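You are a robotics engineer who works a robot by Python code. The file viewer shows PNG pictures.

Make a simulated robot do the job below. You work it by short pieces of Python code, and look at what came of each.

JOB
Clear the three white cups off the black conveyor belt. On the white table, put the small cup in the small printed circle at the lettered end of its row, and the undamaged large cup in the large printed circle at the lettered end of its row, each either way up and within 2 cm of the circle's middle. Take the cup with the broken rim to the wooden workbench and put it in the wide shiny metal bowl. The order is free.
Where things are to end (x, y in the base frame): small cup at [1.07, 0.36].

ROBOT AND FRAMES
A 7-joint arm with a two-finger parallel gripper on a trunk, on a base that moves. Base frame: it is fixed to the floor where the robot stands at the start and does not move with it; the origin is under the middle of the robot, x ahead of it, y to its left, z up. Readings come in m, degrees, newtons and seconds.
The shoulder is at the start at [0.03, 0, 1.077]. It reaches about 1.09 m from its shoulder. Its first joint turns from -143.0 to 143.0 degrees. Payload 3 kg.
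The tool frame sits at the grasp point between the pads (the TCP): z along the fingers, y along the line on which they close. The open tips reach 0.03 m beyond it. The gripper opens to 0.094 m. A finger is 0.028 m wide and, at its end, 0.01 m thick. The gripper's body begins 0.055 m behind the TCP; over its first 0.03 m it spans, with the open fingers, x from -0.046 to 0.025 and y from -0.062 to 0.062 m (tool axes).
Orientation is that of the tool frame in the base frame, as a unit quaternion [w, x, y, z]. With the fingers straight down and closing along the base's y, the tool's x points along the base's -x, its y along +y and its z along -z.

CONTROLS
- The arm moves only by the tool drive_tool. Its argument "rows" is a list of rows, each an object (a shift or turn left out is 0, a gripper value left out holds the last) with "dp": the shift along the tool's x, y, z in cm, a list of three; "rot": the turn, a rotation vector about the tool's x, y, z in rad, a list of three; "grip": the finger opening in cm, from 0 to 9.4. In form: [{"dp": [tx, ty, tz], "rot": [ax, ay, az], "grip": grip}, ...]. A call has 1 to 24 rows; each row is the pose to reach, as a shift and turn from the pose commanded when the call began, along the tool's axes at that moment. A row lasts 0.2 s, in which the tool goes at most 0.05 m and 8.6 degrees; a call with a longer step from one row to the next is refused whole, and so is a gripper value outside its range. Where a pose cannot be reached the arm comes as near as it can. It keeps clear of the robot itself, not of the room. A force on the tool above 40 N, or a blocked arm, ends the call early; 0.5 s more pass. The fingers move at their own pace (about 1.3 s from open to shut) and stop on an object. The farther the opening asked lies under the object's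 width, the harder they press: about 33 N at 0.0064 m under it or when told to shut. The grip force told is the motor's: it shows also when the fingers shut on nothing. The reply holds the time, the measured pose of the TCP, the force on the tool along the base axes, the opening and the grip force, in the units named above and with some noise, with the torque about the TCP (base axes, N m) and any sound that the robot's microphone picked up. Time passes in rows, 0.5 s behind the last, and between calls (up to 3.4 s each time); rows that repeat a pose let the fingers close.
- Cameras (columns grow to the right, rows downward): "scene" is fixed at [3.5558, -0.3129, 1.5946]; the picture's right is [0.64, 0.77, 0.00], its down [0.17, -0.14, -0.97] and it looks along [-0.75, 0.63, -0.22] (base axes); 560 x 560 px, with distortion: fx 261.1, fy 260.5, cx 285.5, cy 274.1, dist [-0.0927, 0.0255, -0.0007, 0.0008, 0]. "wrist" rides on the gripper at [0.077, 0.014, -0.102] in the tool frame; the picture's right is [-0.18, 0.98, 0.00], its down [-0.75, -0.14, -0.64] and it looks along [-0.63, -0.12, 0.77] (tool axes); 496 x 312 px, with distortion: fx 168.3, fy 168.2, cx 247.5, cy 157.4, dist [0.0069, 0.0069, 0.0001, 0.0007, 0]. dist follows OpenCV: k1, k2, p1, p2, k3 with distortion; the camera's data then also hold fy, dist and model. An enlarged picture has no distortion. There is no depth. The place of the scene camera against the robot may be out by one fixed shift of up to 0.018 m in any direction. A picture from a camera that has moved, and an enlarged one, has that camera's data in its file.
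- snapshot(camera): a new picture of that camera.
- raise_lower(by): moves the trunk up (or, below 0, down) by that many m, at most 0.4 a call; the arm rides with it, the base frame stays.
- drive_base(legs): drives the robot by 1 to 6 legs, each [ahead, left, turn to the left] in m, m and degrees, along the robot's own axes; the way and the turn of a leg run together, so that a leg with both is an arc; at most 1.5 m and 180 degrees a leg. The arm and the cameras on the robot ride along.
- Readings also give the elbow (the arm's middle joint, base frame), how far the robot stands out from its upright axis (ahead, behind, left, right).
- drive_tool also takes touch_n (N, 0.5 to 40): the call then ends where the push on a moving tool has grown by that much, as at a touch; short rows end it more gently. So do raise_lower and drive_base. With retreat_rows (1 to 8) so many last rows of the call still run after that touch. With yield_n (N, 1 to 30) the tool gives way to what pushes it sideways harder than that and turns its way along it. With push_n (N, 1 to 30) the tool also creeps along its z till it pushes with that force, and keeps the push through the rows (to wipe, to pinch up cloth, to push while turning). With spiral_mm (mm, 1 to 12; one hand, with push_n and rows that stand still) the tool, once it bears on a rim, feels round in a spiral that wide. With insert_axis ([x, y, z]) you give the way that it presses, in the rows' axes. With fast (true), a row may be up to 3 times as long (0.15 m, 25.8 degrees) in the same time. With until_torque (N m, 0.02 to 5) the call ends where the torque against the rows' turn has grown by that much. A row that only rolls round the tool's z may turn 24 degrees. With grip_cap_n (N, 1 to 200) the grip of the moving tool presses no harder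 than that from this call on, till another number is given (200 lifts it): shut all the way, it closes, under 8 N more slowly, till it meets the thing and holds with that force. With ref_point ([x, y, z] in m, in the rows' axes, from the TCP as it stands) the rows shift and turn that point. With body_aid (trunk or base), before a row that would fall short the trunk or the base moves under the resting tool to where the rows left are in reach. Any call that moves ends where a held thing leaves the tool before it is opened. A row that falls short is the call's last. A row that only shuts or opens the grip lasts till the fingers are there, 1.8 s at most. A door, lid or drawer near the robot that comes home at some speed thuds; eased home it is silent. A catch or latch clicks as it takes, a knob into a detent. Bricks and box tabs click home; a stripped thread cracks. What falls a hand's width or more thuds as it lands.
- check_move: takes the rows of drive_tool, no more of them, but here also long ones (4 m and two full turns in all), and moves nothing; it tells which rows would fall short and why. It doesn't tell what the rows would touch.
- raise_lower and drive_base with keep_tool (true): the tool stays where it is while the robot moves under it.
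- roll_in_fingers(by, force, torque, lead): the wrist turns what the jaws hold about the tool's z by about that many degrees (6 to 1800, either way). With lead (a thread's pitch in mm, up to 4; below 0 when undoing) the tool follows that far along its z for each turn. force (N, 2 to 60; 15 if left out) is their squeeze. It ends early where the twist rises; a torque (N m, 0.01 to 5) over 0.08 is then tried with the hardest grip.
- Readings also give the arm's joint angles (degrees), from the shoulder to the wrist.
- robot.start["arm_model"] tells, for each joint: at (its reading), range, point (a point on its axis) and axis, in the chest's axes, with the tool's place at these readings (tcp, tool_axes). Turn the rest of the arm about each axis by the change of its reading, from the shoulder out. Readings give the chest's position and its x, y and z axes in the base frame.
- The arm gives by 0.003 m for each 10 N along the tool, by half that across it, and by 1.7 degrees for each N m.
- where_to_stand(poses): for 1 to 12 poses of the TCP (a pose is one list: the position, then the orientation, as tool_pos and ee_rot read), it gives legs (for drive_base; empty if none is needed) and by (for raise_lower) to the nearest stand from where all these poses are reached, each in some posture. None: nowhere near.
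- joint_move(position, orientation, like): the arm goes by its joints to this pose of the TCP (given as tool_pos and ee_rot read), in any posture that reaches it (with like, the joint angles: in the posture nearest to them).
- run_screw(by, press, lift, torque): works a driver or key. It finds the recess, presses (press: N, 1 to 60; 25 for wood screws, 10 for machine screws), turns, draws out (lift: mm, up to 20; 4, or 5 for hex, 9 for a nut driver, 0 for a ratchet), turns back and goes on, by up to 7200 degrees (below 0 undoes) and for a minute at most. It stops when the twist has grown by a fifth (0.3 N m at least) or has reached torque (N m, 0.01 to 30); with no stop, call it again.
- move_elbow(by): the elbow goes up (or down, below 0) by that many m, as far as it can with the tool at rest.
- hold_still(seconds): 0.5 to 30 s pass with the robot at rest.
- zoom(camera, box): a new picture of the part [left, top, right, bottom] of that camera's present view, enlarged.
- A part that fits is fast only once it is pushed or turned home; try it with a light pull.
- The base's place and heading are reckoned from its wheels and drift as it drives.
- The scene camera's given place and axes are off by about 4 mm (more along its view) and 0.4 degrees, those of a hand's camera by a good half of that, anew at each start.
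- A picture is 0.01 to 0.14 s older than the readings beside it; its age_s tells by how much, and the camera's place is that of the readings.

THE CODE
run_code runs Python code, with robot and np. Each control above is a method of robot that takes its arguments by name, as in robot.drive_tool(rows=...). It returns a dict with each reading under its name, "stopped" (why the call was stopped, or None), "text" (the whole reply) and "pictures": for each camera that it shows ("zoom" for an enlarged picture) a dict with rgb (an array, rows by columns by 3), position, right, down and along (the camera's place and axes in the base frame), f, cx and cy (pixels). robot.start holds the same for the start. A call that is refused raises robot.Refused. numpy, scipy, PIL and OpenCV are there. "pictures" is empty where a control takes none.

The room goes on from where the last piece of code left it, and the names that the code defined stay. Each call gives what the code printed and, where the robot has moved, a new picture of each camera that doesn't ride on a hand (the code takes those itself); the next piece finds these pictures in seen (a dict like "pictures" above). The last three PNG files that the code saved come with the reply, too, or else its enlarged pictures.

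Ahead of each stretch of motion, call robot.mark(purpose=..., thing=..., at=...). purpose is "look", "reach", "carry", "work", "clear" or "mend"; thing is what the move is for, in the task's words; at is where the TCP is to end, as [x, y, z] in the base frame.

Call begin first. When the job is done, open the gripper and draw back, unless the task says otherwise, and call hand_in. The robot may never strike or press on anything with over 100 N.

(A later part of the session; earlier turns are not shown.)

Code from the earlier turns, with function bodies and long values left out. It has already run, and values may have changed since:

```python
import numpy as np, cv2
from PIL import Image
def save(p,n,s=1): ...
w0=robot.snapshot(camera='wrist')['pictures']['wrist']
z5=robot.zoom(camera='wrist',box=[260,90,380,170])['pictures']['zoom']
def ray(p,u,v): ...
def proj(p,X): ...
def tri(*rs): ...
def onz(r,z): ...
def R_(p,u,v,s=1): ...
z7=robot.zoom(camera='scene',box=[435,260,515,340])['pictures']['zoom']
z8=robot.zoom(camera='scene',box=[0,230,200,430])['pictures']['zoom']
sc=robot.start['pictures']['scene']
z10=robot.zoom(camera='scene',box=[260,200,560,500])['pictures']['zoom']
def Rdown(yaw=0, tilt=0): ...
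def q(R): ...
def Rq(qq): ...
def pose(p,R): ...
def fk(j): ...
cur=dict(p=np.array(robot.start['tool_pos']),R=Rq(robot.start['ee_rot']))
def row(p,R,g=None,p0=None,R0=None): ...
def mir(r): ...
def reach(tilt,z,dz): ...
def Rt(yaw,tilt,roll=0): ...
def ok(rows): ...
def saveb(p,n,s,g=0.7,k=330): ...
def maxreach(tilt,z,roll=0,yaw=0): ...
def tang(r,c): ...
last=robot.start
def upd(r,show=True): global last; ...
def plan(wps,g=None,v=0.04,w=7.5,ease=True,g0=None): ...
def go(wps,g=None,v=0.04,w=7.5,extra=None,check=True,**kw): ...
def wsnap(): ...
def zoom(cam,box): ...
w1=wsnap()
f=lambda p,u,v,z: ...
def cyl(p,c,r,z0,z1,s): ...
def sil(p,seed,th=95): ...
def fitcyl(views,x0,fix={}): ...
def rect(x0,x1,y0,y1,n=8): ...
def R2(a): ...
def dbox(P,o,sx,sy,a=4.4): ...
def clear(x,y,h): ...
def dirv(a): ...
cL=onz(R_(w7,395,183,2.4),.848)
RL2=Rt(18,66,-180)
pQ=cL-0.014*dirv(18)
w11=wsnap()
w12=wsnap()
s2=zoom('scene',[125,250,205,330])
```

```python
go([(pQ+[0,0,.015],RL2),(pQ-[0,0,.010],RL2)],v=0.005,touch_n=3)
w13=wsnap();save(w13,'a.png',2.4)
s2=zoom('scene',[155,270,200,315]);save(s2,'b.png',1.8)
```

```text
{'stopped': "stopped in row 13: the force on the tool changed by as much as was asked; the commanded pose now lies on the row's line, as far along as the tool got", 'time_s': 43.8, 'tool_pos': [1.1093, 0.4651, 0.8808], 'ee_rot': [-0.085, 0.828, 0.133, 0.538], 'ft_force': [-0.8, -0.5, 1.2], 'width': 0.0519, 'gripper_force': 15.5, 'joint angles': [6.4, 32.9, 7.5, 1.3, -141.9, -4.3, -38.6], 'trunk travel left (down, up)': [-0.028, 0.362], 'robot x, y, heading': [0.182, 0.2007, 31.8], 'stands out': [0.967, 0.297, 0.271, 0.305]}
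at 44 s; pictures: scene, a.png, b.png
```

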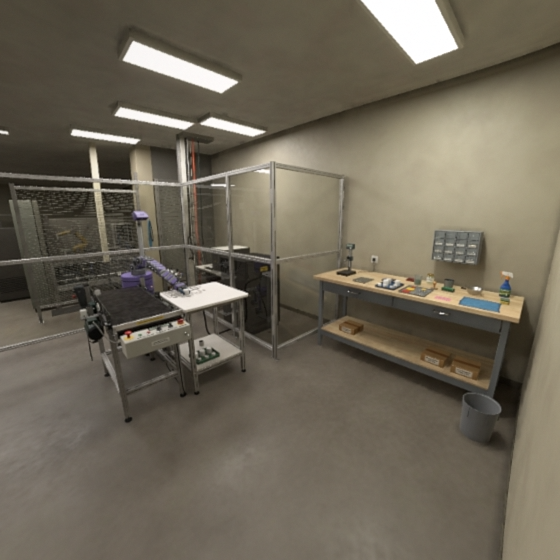

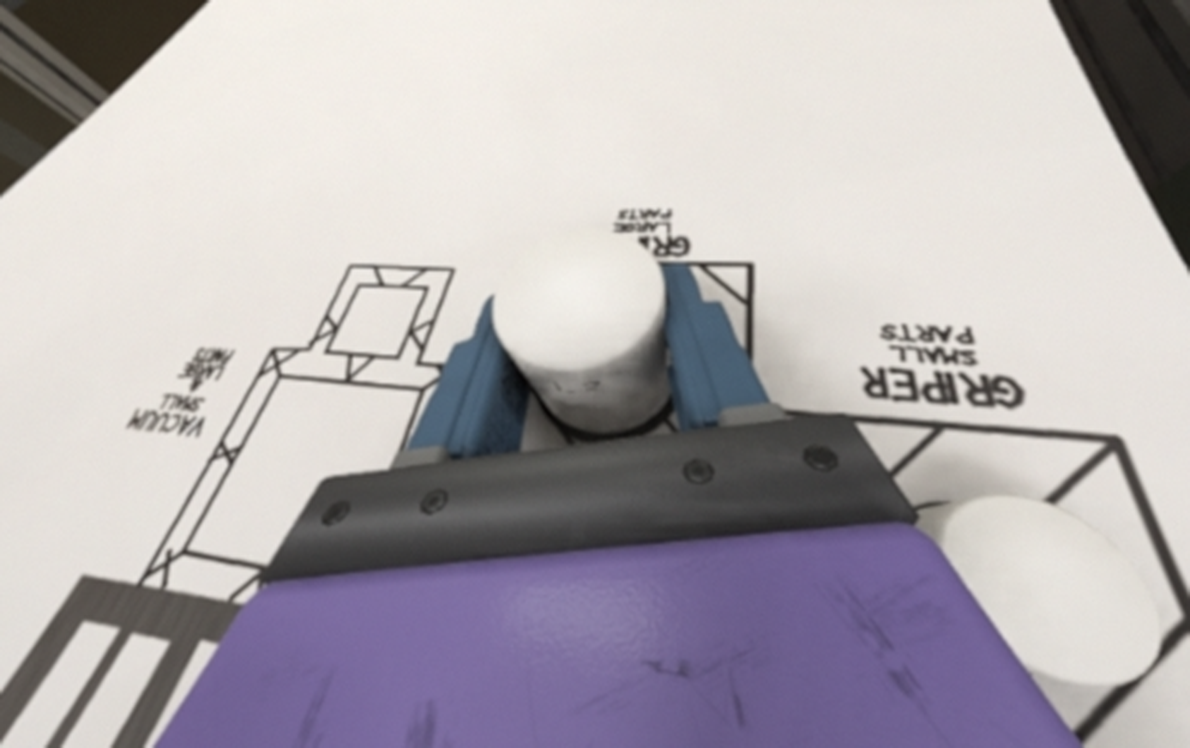

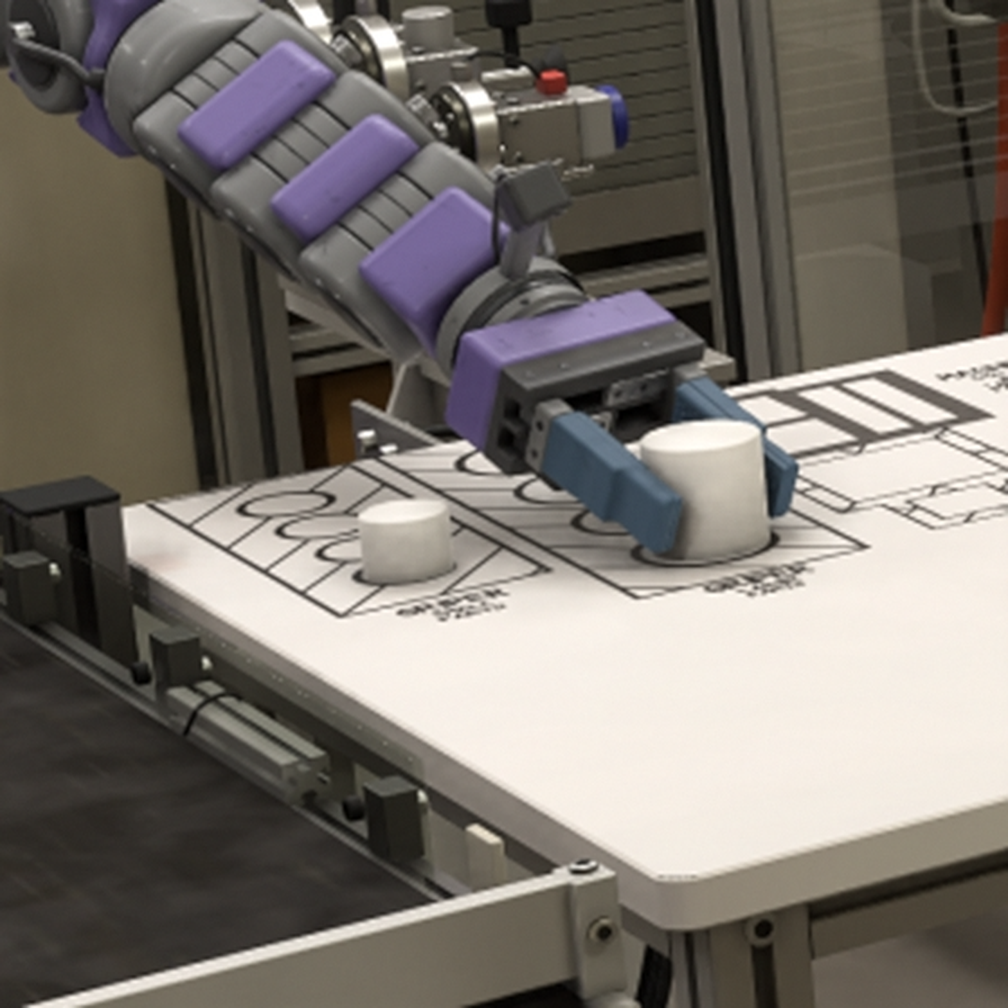

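```python
robot.mark(purpose='clear',thing='undamaged large cup',at=(cur['p']+[0,0,.14]).tolist())
upd(robot.drive_tool(rows=[dict(grip=8.0)]))
upd(robot.raise_lower(by=0.14))
w14=wsnap();save(w14,'a.png',2)
s2=zoom('scene',[155,272,200,317]);save(s2,'b.png',1.8)
print('post',tri(R_(w0,519,293,2),R_(w1,314,243,2.4)),tri(R_(w0,487,297,2),R_(w1,284,188,2.4)),tri(R_(w0,535,353,2),R_(w1,188,254,2.4)))
print('pendant',tri(R_(w0,452,230,2),R_(w1,402,157,2.4)))
print('guide end',[onz(R_(w1,492,234,2.4),z) for z in (.87,.88,.89,.9)])
print('guide w0',[onz(R_(z5,60,230,2),z) for z in (.87,.88,.89,.9)])
print(fitcyl([(z5,sil(z5,(105,105),55))],[.58,-.23,.025,.843,.89],{3:.843,2:.0266}))
RB=Rt(-84,25,-180);pB=np.array([.580,-.240,.882])-0.007*dirv(-84)
wp=[([.86,.15,1.06],Rt(-25,48,-180)),(pB+[0,.03,.08],RB)]
rows=plan(wp);print(len(rows),robot.check_move(rows=rows+[row(pB,RB)])['text'])
```

```text
{'stopped': None, 'time_s': 44.8, 'tool_pos': [1.1097, 0.4656, 0.8808], 'ee_rot': [-0.084, 0.828, 0.133, 0.538], 'ft_force': [0.9, -0.2, 0.7], 'width': 0.0798, 'gripper_force': 0.0, 'joint angles': [6.9, 32.9, 7.1, 1.3, -143.2, -4.3, -37.3], 'trunk travel left (down, up)': [-0.028, 0.362], 'robot x, y, heading': [0.1821, 0.2007, 31.8], 'stands out': [0.971, 0.297, 0.271, 0.318]}
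{'stopped': None, 'time_s': 47.1, 'tool_pos': [1.1112, 0.465, 1.0188], 'ee_rot': [-0.085, 0.828, 0.133, 0.537], 'ft_force': [0.9, 0.1, 0.0], 'width': 0.0798, 'gripper_force': 0.0, 'joint angles': [6.5, 32.9, 7.4, 1.2, -142.7, -4.4, -37.7], 'trunk travel left (down, up)': [-0.168, 0.222], 'robot x, y, heading': [0.1821, 0.2007, 31.8], 'stands out': [0.971, 0.297, 0.271, 0.319]}
post (array([ 0.5638, -0.3052,  0.9796]), [0.0017852562075769821, 0.001785256207577003]) (array([ 0.5673, -0.3422,  0.9756]), [0.0032927170018217577, 0.003292717001821778]) (array([ 0.6587, -0.2984,  0.9827]), [0.0010647576656656196, 0.0010647576656657714])
pendant (array([ 0.4816, -0.36  ,  0.9727]), [0.0033231469225432297, 0.003323146922543218])
guide end [array([ 0.461 , -0.2704,  0.87  ]), array([ 0.4584, -0.274 ,  0.88  ]), array([ 0.4558, -0.2776,  0.89  ]), array([ 0.4532, -0.2813,  0.9   ])]
guide w0 [array([ 0.5559, -0.287 ,  0.87  ]), array([ 0.5507, -0.2871,  0.88  ]), array([ 0.5455, -0.2871,  0.89  ]), array([ 0.5402, -0.2872,  0.9   ])]
(array([ 0.5827, -0.2352,  0.0266,  0.843 ,  0.8921]), np.float64(0.24237187205076816))
23 every row is in reach
at 47 s; pictures: scene, a.png, b.png
```

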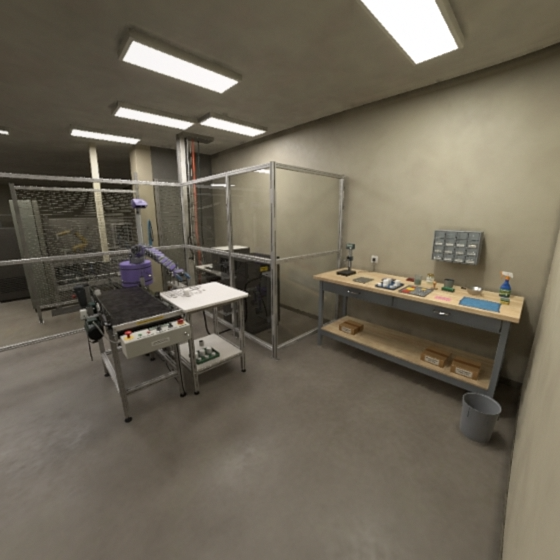

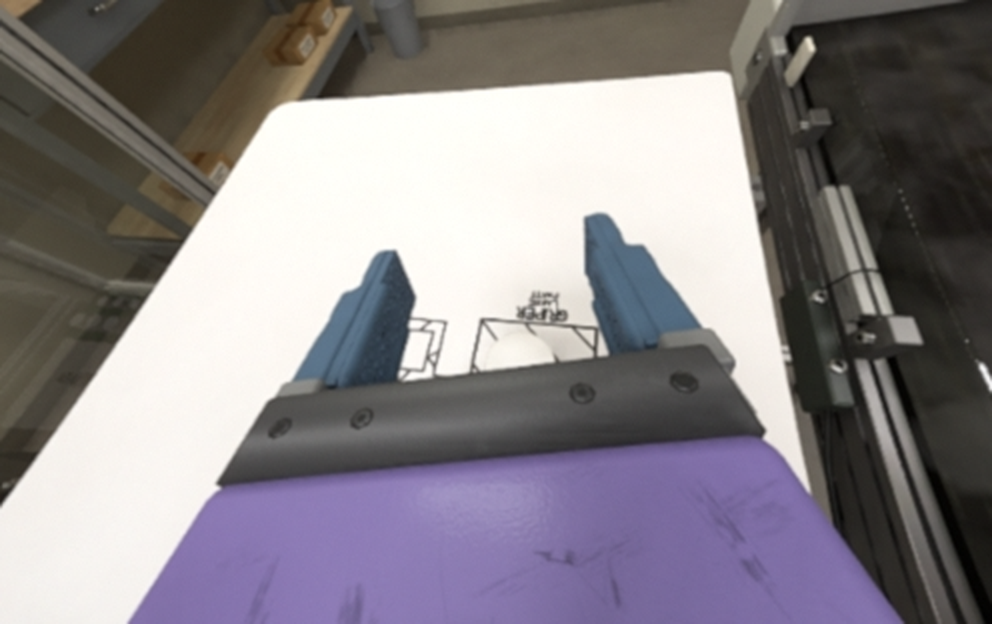

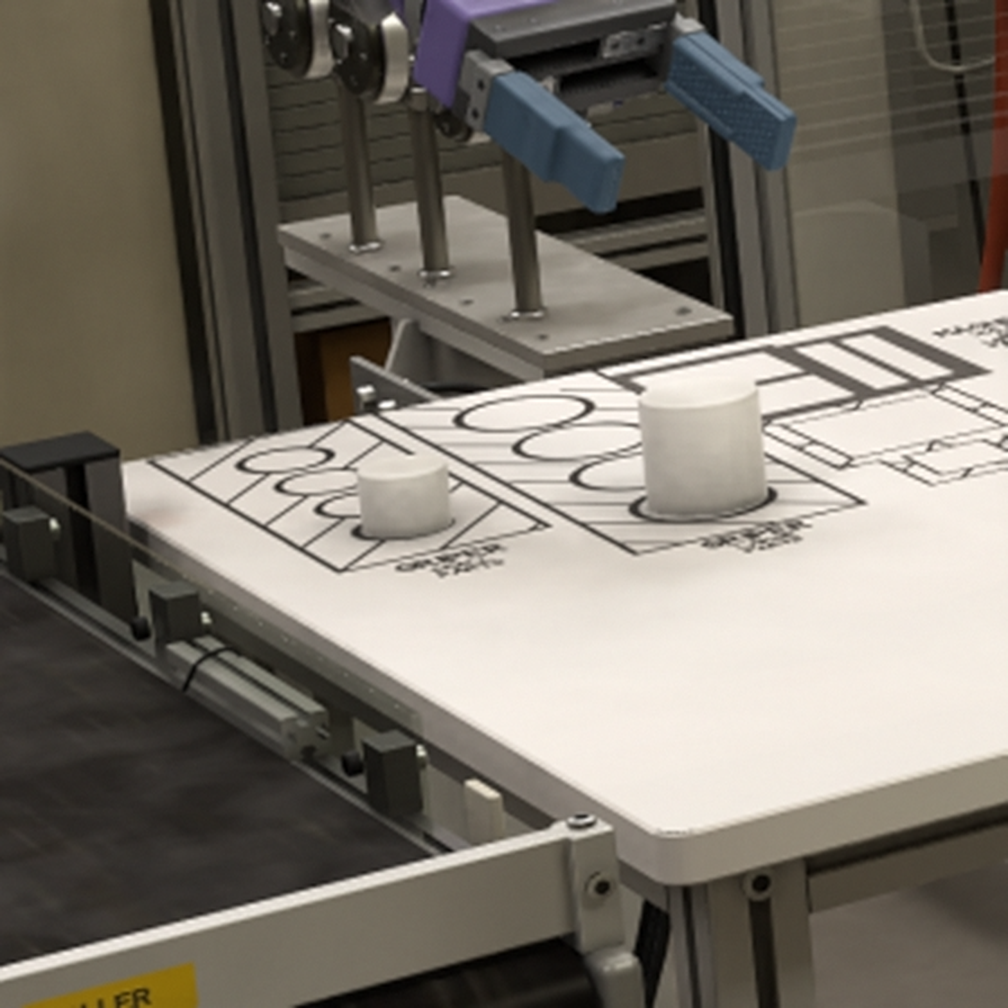

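```python
RB=Rt(-84,30,-180);pB=np.array([.580,-.240,.882])-0.007*dirv(-84)
robot.mark(purpose='reach',thing='cup with the broken rim',at=pB.tolist())
go([([.86,.15,1.06],Rt(-25,48,-180)),(pB+[0,.035,.075],RB)],g=8.0)
w15=wsnap();save(w15,'a.png',2)
u,v=proj(w15,[0.58,-.24,0.87])[0];b1=zoom('wrist',[u-60,v-45,u+60,v+45]);save(b1,'b.png',2)
s2=zoom('scene',[70,250,140,320]);save(s2,'c.png',1.8)
```

```text
{'stopped': None, 'time_s': 52.3, 'tool_pos': [0.5776, -0.198, 0.9583], 'ee_rot': [0.172, 0.717, -0.648, 0.193], 'ft_force': [0.0, 0.2, -0.7], 'width': 0.0798, 'gripper_force': 0.0, 'joint angles': [54.3, 14.2, 28.2, 27.4, -118.9, 15.6, -59.6], 'trunk travel left (down, up)': [-0.168, 0.222], 'robot x, y, heading': [0.182, 0.2007, 31.8], 'stands out': [0.3, 0.298, 0.271, 0.592]}
at 52 s; pictures: scene, a.png, b.png, c.png
```

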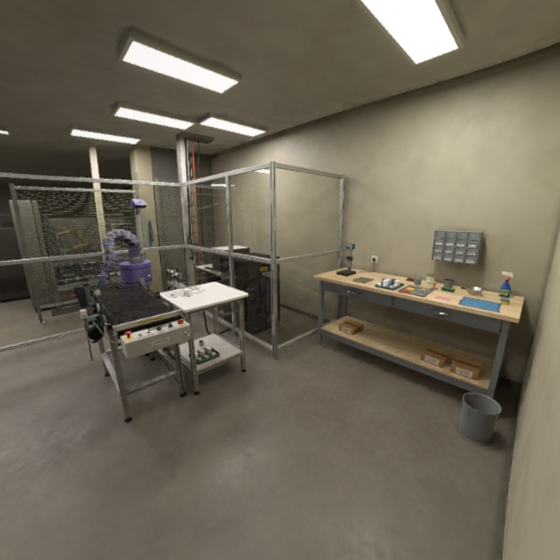

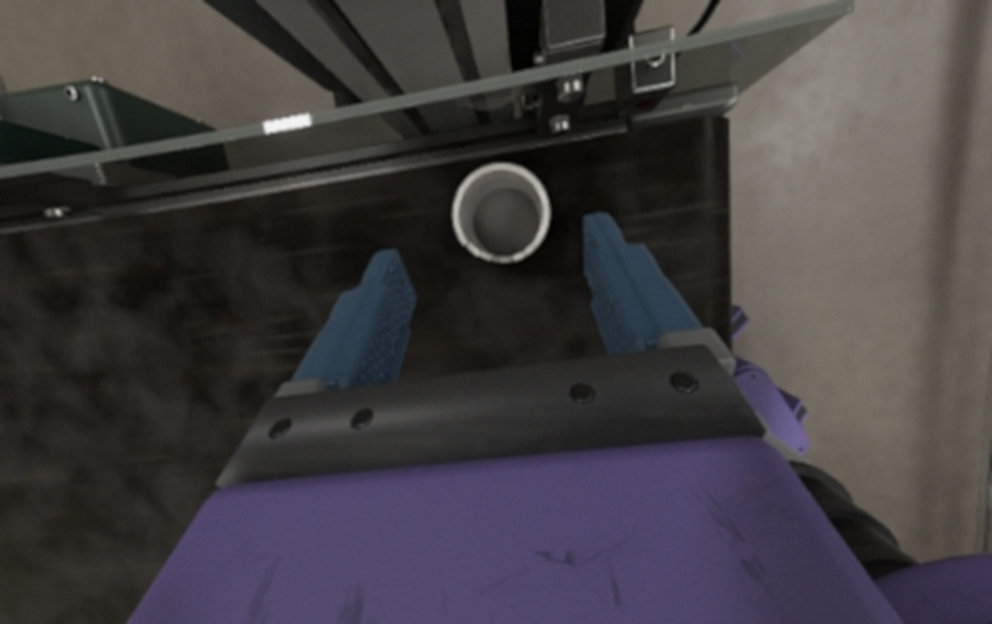

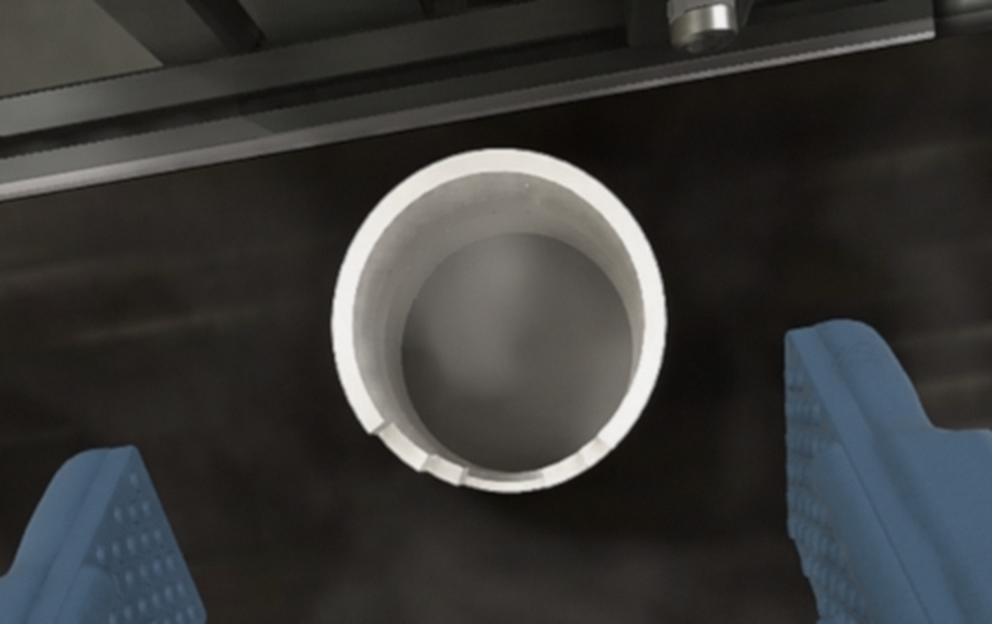

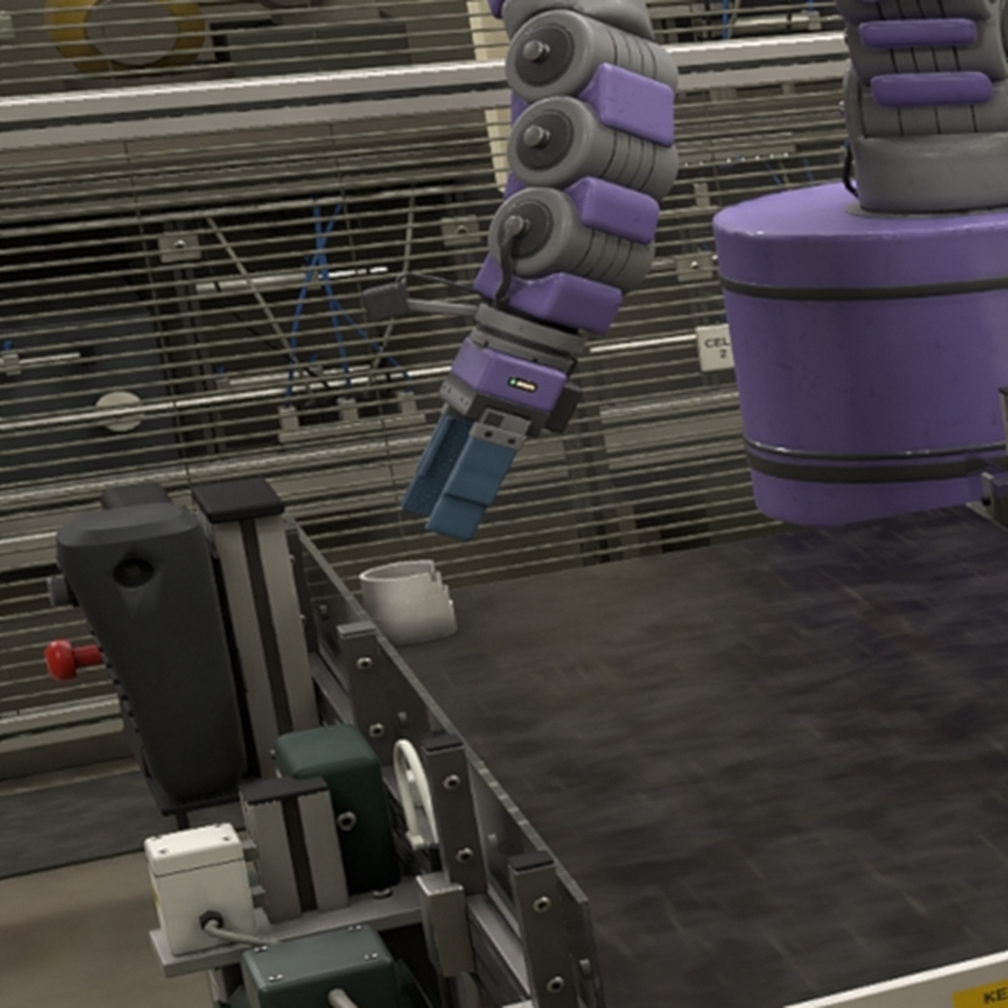

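```python
cB=onz(R_(b1,499,318,2),.893);print(cB,np.linalg.norm(onz(R_(b1,332,322,2),.893)-onz(R_(b1,667,316,2),.893)))
assert np.linalg.norm(cB[:2]-[.58,-.24])<0.015
pB=np.array([cB[0],cB[1],.884])-0.007*dirv(-84)
robot.mark(purpose='reach',thing='cup with the broken rim',at=pB.tolist())
go([(pB,RB)],g=8.0,v=0.02,extra=[8.0,0,0])
gB=(cur['p'].copy(),cur['R'])
w16=wsnap();save(w16,'a.png',2)
s2=zoom('scene',[70,260,130,320]);save(s2,'b.png',1.8)
print('pendant etc',onz(R_(w1,545,63,2.4),.45),[onz(R_(z8,428,565,1.6),z) for z in (0,.1,.2,.3)])
print('motor',[onz(R_(z8,398,420,1.6),z) for z in (.7,.75,.8)],'box',[onz(R_(z8,378,360,1.6),z) for z in (.8,.85,.9)])
print('ctrl',[onz(R_(z8,u,v,1.6),z) for z in (.82,.85) for u,v in ((575,494),(852,405))])
print('fence rail w1',[onz(R_(w1,u,v,2.4),z) for z in (0.1,.15) for u,v in ((915,292),(1055,5))])
```

```text
[ 0.5781 -0.2369  0.893 ] 0.05365507311233591
{'stopped': None, 'time_s': 55.8, 'tool_pos': [0.5764, -0.2298, 0.8841], 'ee_rot': [0.171, 0.721, -0.644, 0.192], 'ft_force': [-1.3, -0.2, 1.7], 'width': 0.0544, 'gripper_force': 12.8, 'joint angles': [52.7, 18.8, 27.7, 24.6, -123.4, 12.0, -55.1], 'trunk travel left (down, up)': [-0.168, 0.222], 'robot x, y, heading': [0.1821, 0.2007, 31.8], 'stands out': [0.3, 0.298, 0.271, 0.613]}
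pendant etc [ 0.4362 -0.3912  0.45  ] [array([ 0.1926, -0.3909,  0.    ]), array([ 0.4035, -0.386 ,  0.1   ]), array([ 0.6144, -0.3811,  0.2   ]), array([ 0.8254, -0.3762,  0.3   ])]
motor [array([ 0.9763, -0.3751,  0.7   ]), array([ 1.1205, -0.3716,  0.75  ]), array([ 1.2647, -0.3682,  0.8   ])] box [array([ 0.8674, -0.3905,  0.8   ]), array([ 1.0365, -0.3857,  0.85  ]), array([ 1.2057, -0.3808,  0.9   ])]
ctrl [array([ 1.8259, -0.1706,  0.82  ]), array([1.769 , 0.2667, 0.82  ]), array([ 1.8929, -0.1761,  0.85  ]), array([1.8382, 0.2443, 0.85  ])]
fence rail w1 [array([-0.6554,  0.2151,  0.1   ]), array([-0.605 , -0.4422,  0.1   ]), array([-0.6125,  0.1882,  0.15  ]), array([-0.5642, -0.4411,  0.15  ])]
at 56 s; pictures: scene, a.png, b.png
```

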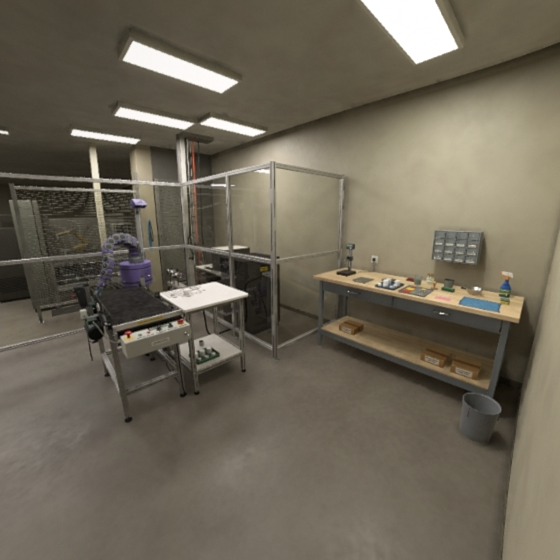

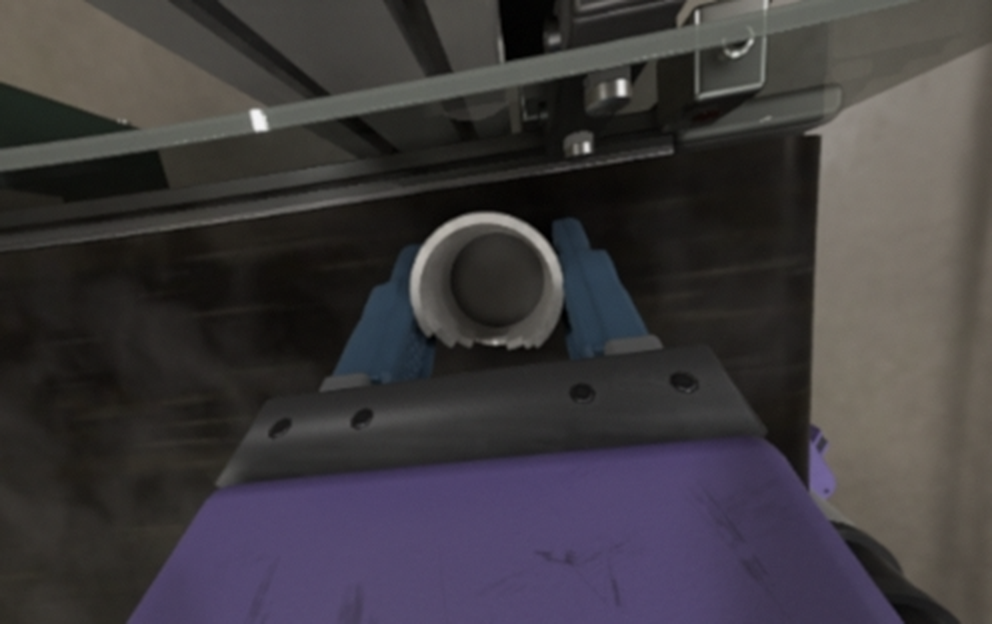

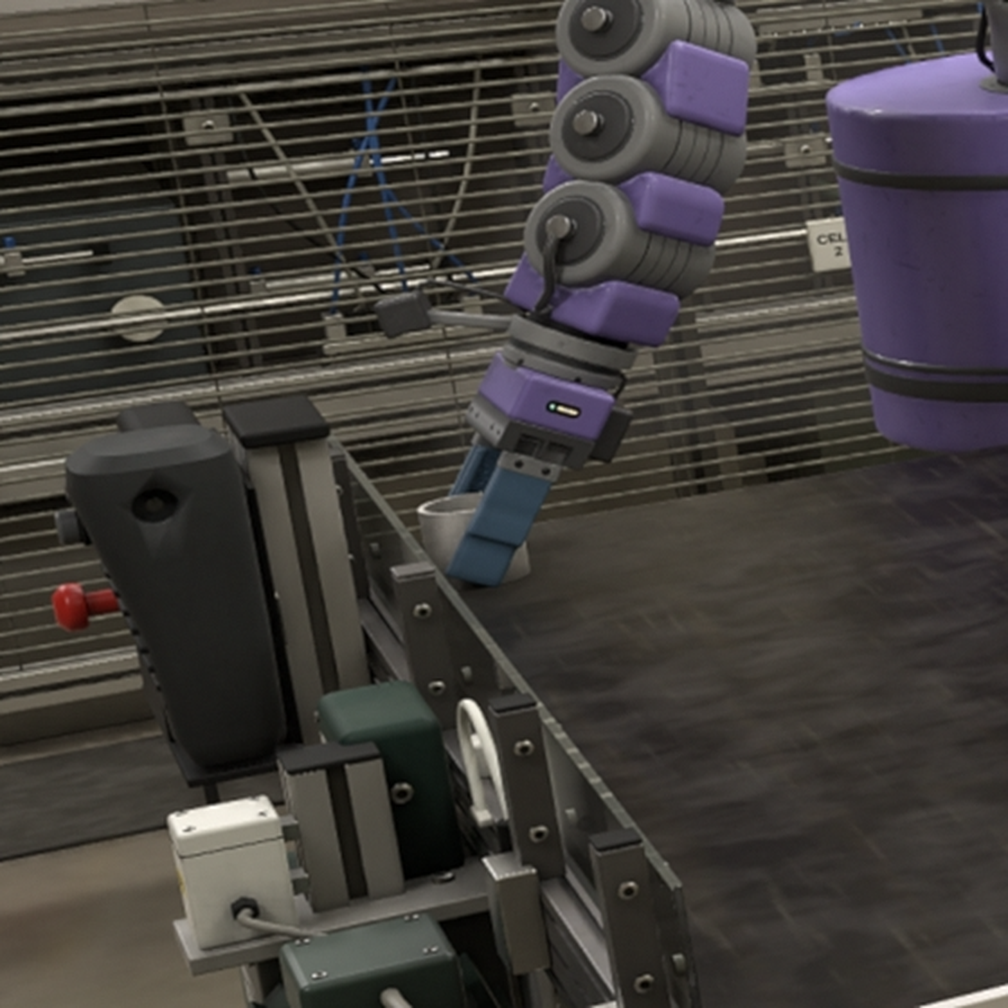

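```python
robot.mark(purpose='carry',thing='cup with the broken rim',at=[2.97,2.50,0.93])
go([(cur['p']+[0,.025,.09],RB),([.64,-.08,1.09],Rt(-62,30,-180)),([.73,.22,1.16],Rt(-26,30,-180))])
w17=wsnap();save(w17,'a.png',2)
def leg(A,B):
    th=np.radians(B[2]-A[2]);d=R2(-A[2]-np.degrees(th)/2)@(np.array(B[:2])-np.array(A[:2]))/np.sinc(th/2/np.pi)
    return [float(d[0]),float(d[1]),float(B[2]-A[2])]
def sweep(A,L,n=6):
    o=[]
    for t in np.linspace(0,1,n):
        th=np.radians(L[2]*t);o.append(np.r_[np.array(A[:2])+R2(A[2]+np.degrees(th)/2)@np.array(L[:2])*t*np.sinc(th/2/np.pi),A[2]+L[2]*t])
    return o
route=[last['robot x, y, heading'],(-.02,.02,28),(-.05,-.7,4),(.5,-1.0,4),(1.6,-.92,4),(2.45,-.15,75),(2.8,1.15,94)]
def topview(p,route):
    xs=np.arange(-1,4,.01);ys=np.arange(3,-2.8,-.01);X,Y=np.meshgrid(xs,ys);P=np.c_[X.ravel(),Y.ravel(),np.zeros(X.size)]
    uv=proj(p,P).astype('float32');D=P-p['position'];uv[(D@p['along'])<0.45*np.linalg.norm(D,axis=1)]=-1
    im=cv2.remap(p['rgb'],uv[:,0].reshape(X.shape),uv[:,1].reshape(X.shape),cv2.INTER_LINEAR)
    for A,B in zip(route[:-1],route[1:]):
        for s in sweep(A,leg(A,B),4):
            c=np.array([[.27,.24],[.27,-.24],[-.27,-.24],[-.27,.24]])@R2(s[2]).T+s[:2]
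            cv2.polylines(im,[np.c_[(c[:,0]+1)*100,(3-c[:,1])*100].astype('int32')],True,(255,0,0),1)
    return im
Image.fromarray(np.hstack([topview(sc,route),topview(w0,route),topview(w1,route)])).save('b.png')
```

```text
{'stopped': None, 'time_s': 60.1, 'tool_pos': [0.733, 0.2185, 1.1555], 'ee_rot': [0.061, 0.94, -0.22, 0.252], 'ft_force': [-1.0, -0.4, 0.0], 'width': 0.0544, 'gripper_force': 12.6, 'joint angles': [11.4, 5.0, 21.6, 29.0, -88.3, 17.1, -90.8], 'trunk travel left (down, up)': [-0.168, 0.222], 'robot x, y, heading': [0.1821, 0.2007, 31.8], 'stands out': [0.522, 0.298, 0.271, 0.315]}
at 60 s; pictures: scene, a.png, b.png
```

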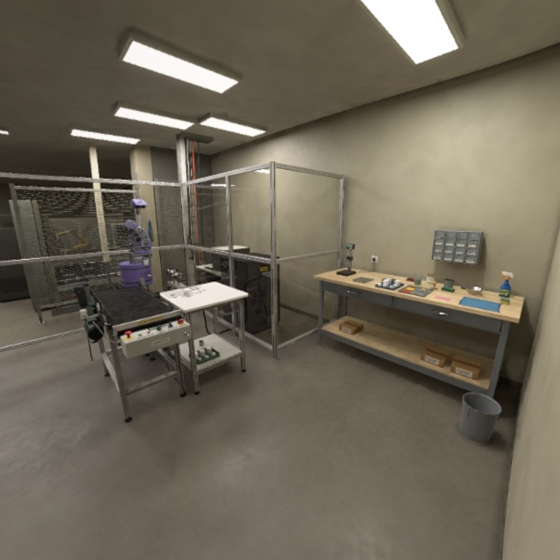

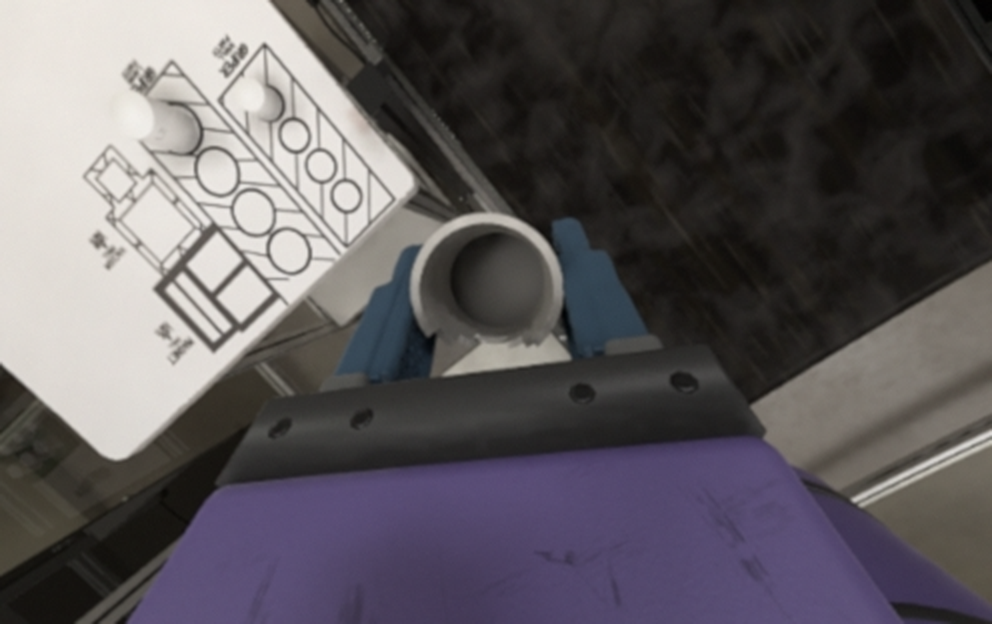

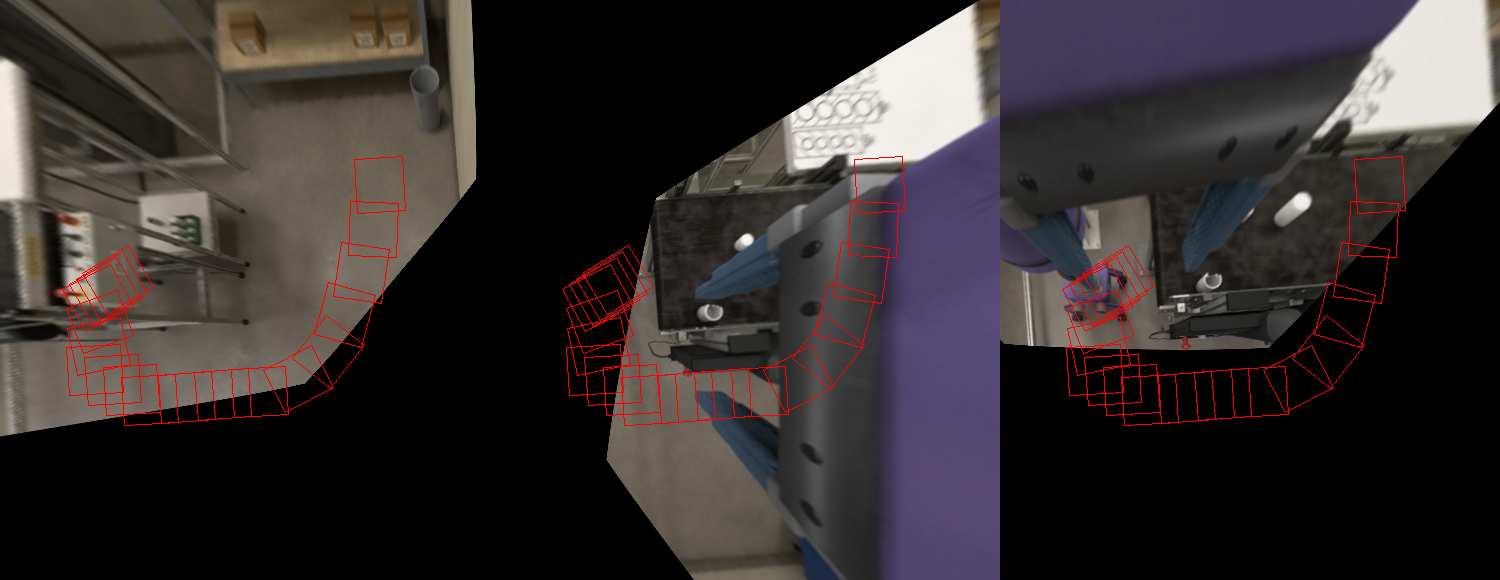

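```python
legs=[leg(A,B) for A,B in zip(route[:4],route[1:5])];print(legs)
print(np.array([clear(*s) for s in sweep(route[0],legs[0])]).min(0))
upd(robot.drive_base(legs=legs))
w18=wsnap();save(w18,'a.png',2)
r2=[last['robot x, y, heading'],(2.45,-.15,75),(2.8,1.15,94)]
Image.fromarray(topview(w18,r2)).save('b.png')
```

```text
[[-0.2653251931696287, -0.055914117600864746, -3.8000000000000007], [-0.22896701574276596, -0.6888644289076564, -24.0], [0.5277332855196658, -0.33763527563721624, 0.0], [1.1029009731853368, 0.003073002902248053, 0.0]]
[0.0393 0.1758 0.0419 0.0614]
{'stopped': None, 'time_s': 74.0, 'tool_pos': [2.0974, -1.1523, 1.1564], 'ee_rot': [0.119, 0.862, -0.436, 0.231], 'ft_force': [-0.2, 0.3, 0.2], 'width': 0.0543, 'gripper_force': 12.6, 'joint angles': [11.5, 4.9, 21.6, 29.0, -88.4, 17.1, -90.8], 'trunk travel left (down, up)': [-0.168, 0.222], 'robot x, y, heading': [1.6, -0.9158, 4.3], 'stands out': [0.522, 0.293, 0.271, 0.315]}
at 74 s; pictures: scene, a.png, b.png
```

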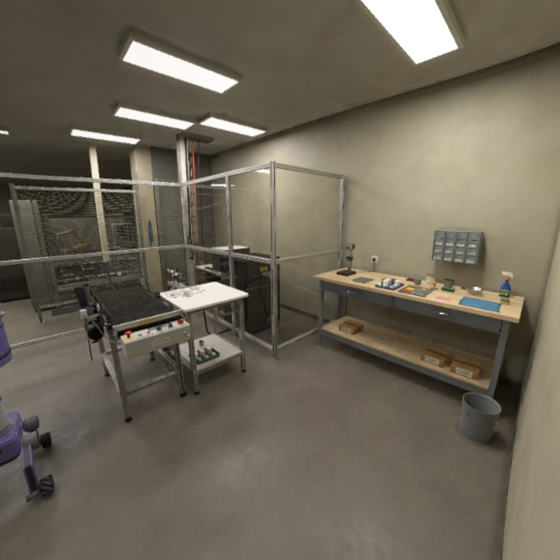

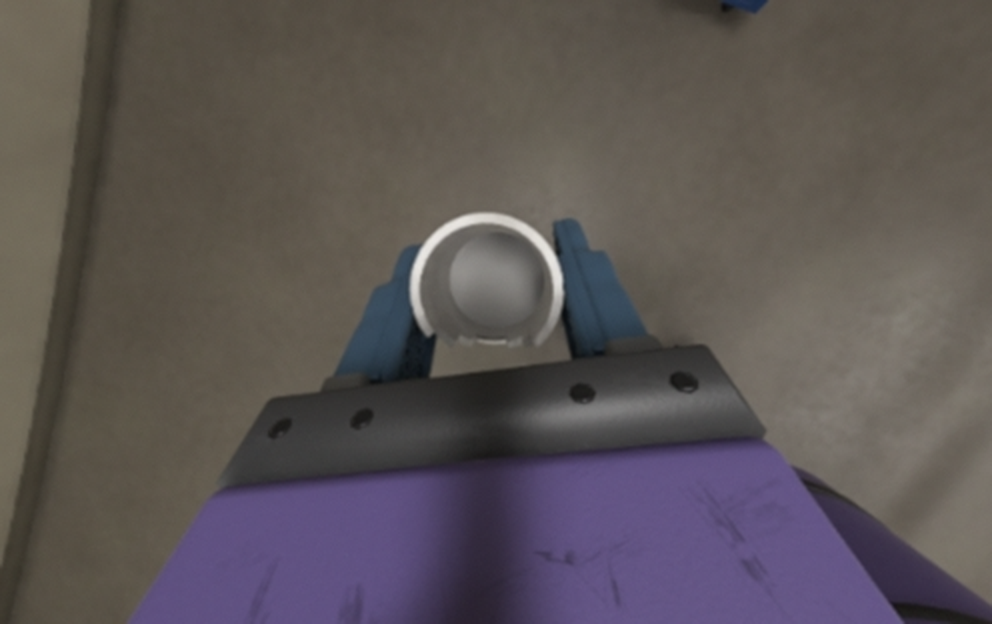

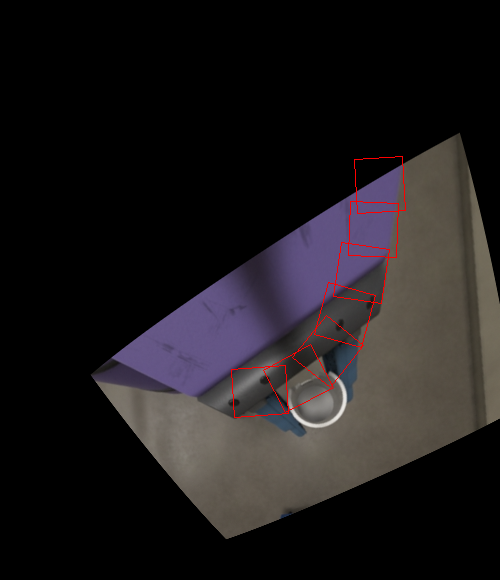

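```python
s=seen['scene'];B=last['robot x, y, heading']
print('wheels',onz(ray(s,46,440),.05),onz(ray(s,47,486),.05),'odo',np.array([[.215,.185],[.215,-.185]])@R2(B[2]).T+B[:2])
print('leg',onz(R_(z10,191,470,1.8),0),'wall',onz(R_(z10,792,608,1.8),0),onz(R_(z10,865,631,1.8),0))
print('bin',onz(R_(z10,660,762,1.8),0),onz(R_(z10,765,802,1.8),0),'rim',[onz(R_(z10,u,v,1.8),z) for z in (.28,.32) for u,v in ((665,652),(802,697))])
for z in (.86,.88,.9,.92):
    print(z,'front',onz(R_(z10,173,253,1.8),z),onz(R_(z10,857,395,1.8),z),'back',onz(R_(z10,873,324,1.8),z),'rim',onz(R_(z7,338,309,1.6),z+.05),onz(R_(z7,526,336,1.6),z+.05))
k1=zoom('scene',[455,272,495,312]);save(k1,'a.png',1.8)
k2=zoom('scene',[380,255,450,325]);save(k2,'b.png',1.8)
```

```text
wheels [ 1.3802 -0.731   0.05  ] [ 1.8082 -0.697   0.05  ] odo [[ 1.8005 -0.7152]
 [ 1.8283 -1.0842]]
leg [1.5575 1.9023 0.    ] wall [3.291  2.6661 0.    ] [3.4479 2.6973 0.    ]
bin [3.2131 1.7212 0.    ] [3.3959 1.7768 0.    ] rim [array([3.1847, 1.7221, 0.28  ]), array([3.4143, 1.7875, 0.28  ]), array([3.196 , 1.6601, 0.32  ]), array([3.4186, 1.7236, 0.32  ])]
0.86 front [1.3916 1.9405 0.86  ] [3.3672 2.1219 0.86  ] back [3.3104 2.8485 0.86  ] rim [2.868  2.5999 0.91  ] [3.0099 2.6265 0.91  ]
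0.88 front [1.4505 1.8792 0.88  ] [3.3724 2.0556 0.88  ] back [3.3171 2.7624 0.88  ] rim [2.8881 2.5148 0.93  ] [3.0258 2.5407 0.93  ]
0.9 front [1.5094 1.8178 0.9   ] [3.3775 1.9893 0.9   ] back [3.3238 2.6764 0.9   ] rim [2.9082 2.4298 0.95  ] [3.0418 2.4548 0.95  ]
0.92 front [1.5683 1.7565 0.92  ] [3.3826 1.923  0.92  ] back [3.3304 2.5903 0.92  ] rim [2.9283 2.3447 0.97  ] [3.0577 2.3689 0.97  ]
at 74 s; pictures: a.png, b.png
```

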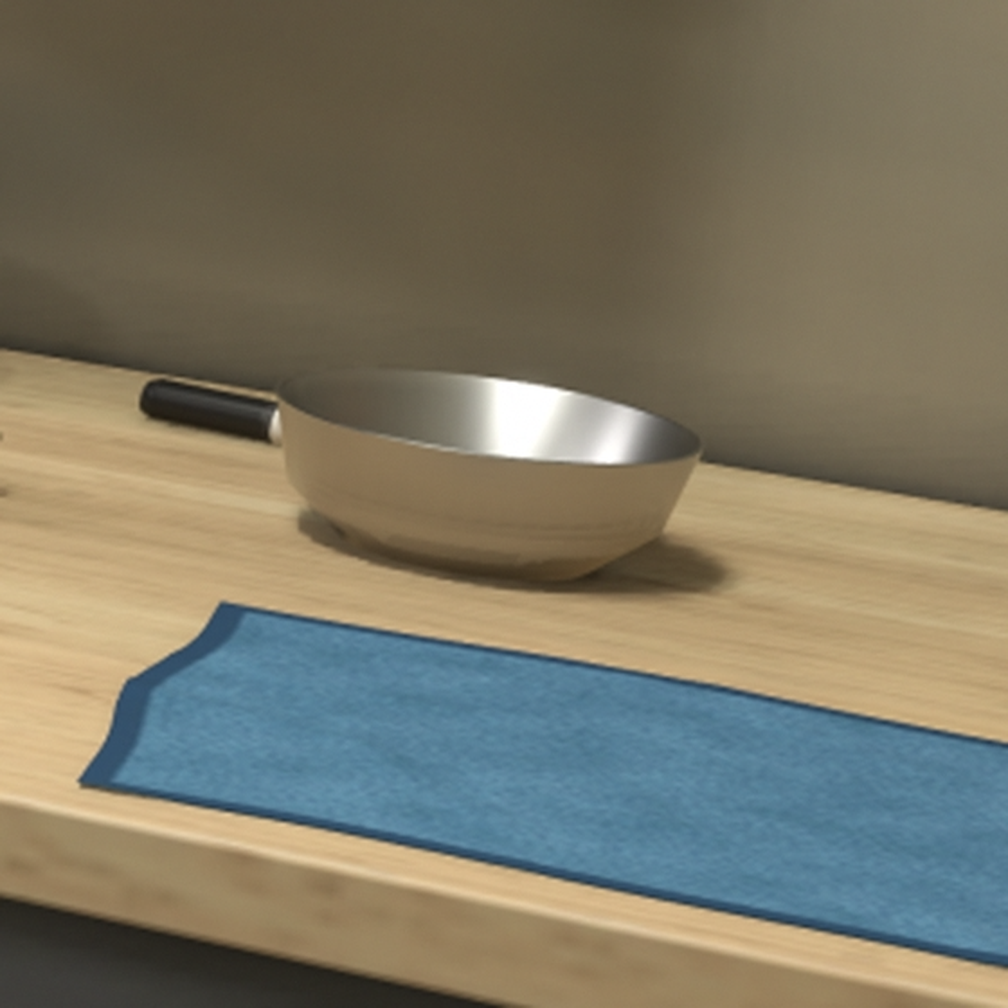

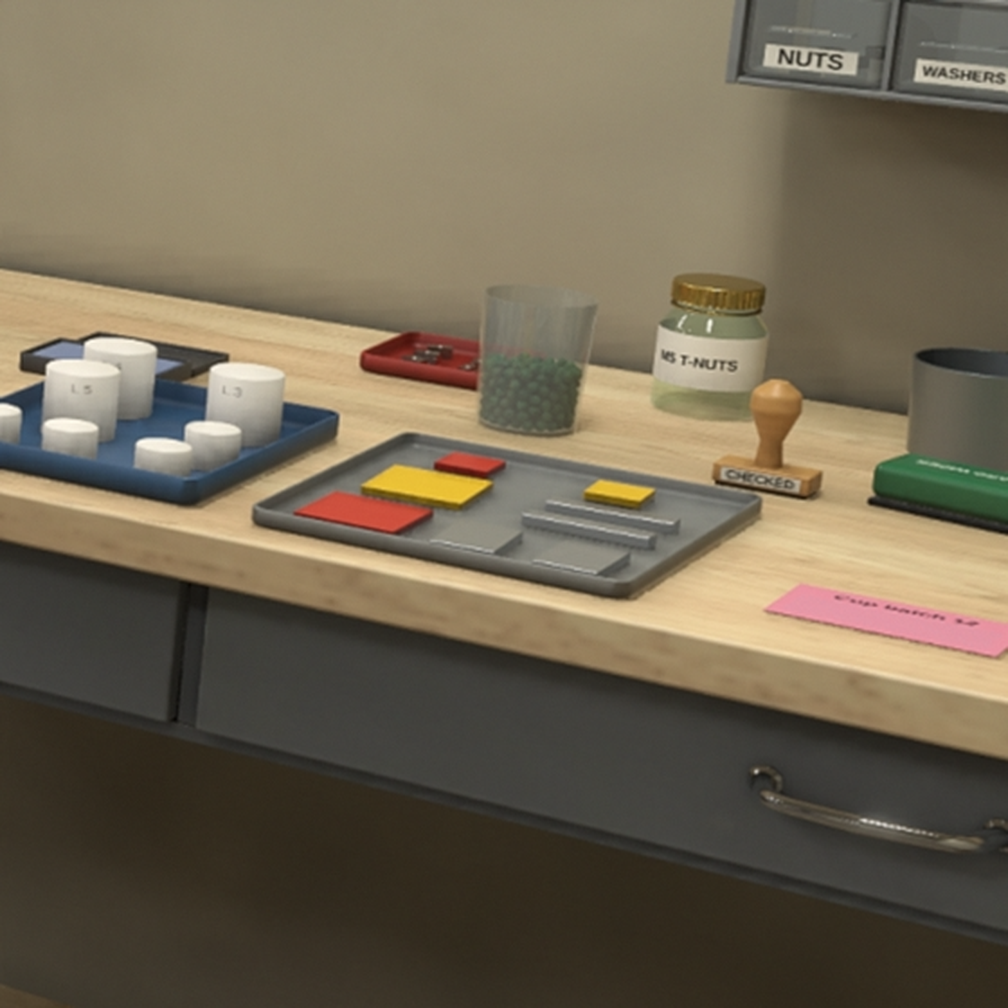

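```python
robot.mark(purpose='carry',thing='cup with the broken rim',at=[2.975,2.44,0.945])
r2=[last['robot x, y, heading'],(2.47,-.12,72),(2.80,1.25,94)]
legs=[leg(A,B) for A,B in zip(r2[:-1],r2[1:])];print(legs)
upd(robot.drive_base(legs=legs))
w19=wsnap();save(w19,'a.png',2.4)
k3=zoom('scene',[320,370,480,500]);save(k3,'b.png',1.8)
B=last['robot x, y, heading'];wh=np.array([[.215,.185],[.215,-.185],[-.215,.185],[-.215,-.185]])@R2(B[2]).T+B[:2];print(wh,proj(k3,np.c_[wh,np.full(4,.05)])*1.8)
```

```text
[[1.2470363949750298, 0.09375530265675149, 67.7], [1.4086426351763497, -0.16156994522119564, 22.0]]
{'stopped': None, 'time_s': 87.1, 'tool_pos': [3.1153, 1.7509, 1.1573], 'ee_rot': [-0.073, 0.924, 0.279, 0.249], 'ft_force': [-0.3, 0.5, 0.3], 'width': 0.0543, 'gripper_force': 13.0, 'joint angles': [11.5, 4.9, 21.6, 29.0, -88.4, 17.1, -90.8], 'trunk travel left (down, up)': [-0.168, 0.222], 'robot x, y, heading': [2.8545, 1.2663, 91.7], 'stands out': [0.521, 0.295, 0.271, 0.315]}
[[2.6632 1.4757]
 [3.033  1.4867]
 [2.676  1.0459]
 [3.0458 1.0569]] [[359.5575 286.3757]
 [637.0478 446.8378]
 [184.9909 452.6523]
 [481.5057 669.6361]]
at 87 s; pictures: scene, a.png, b.png
```

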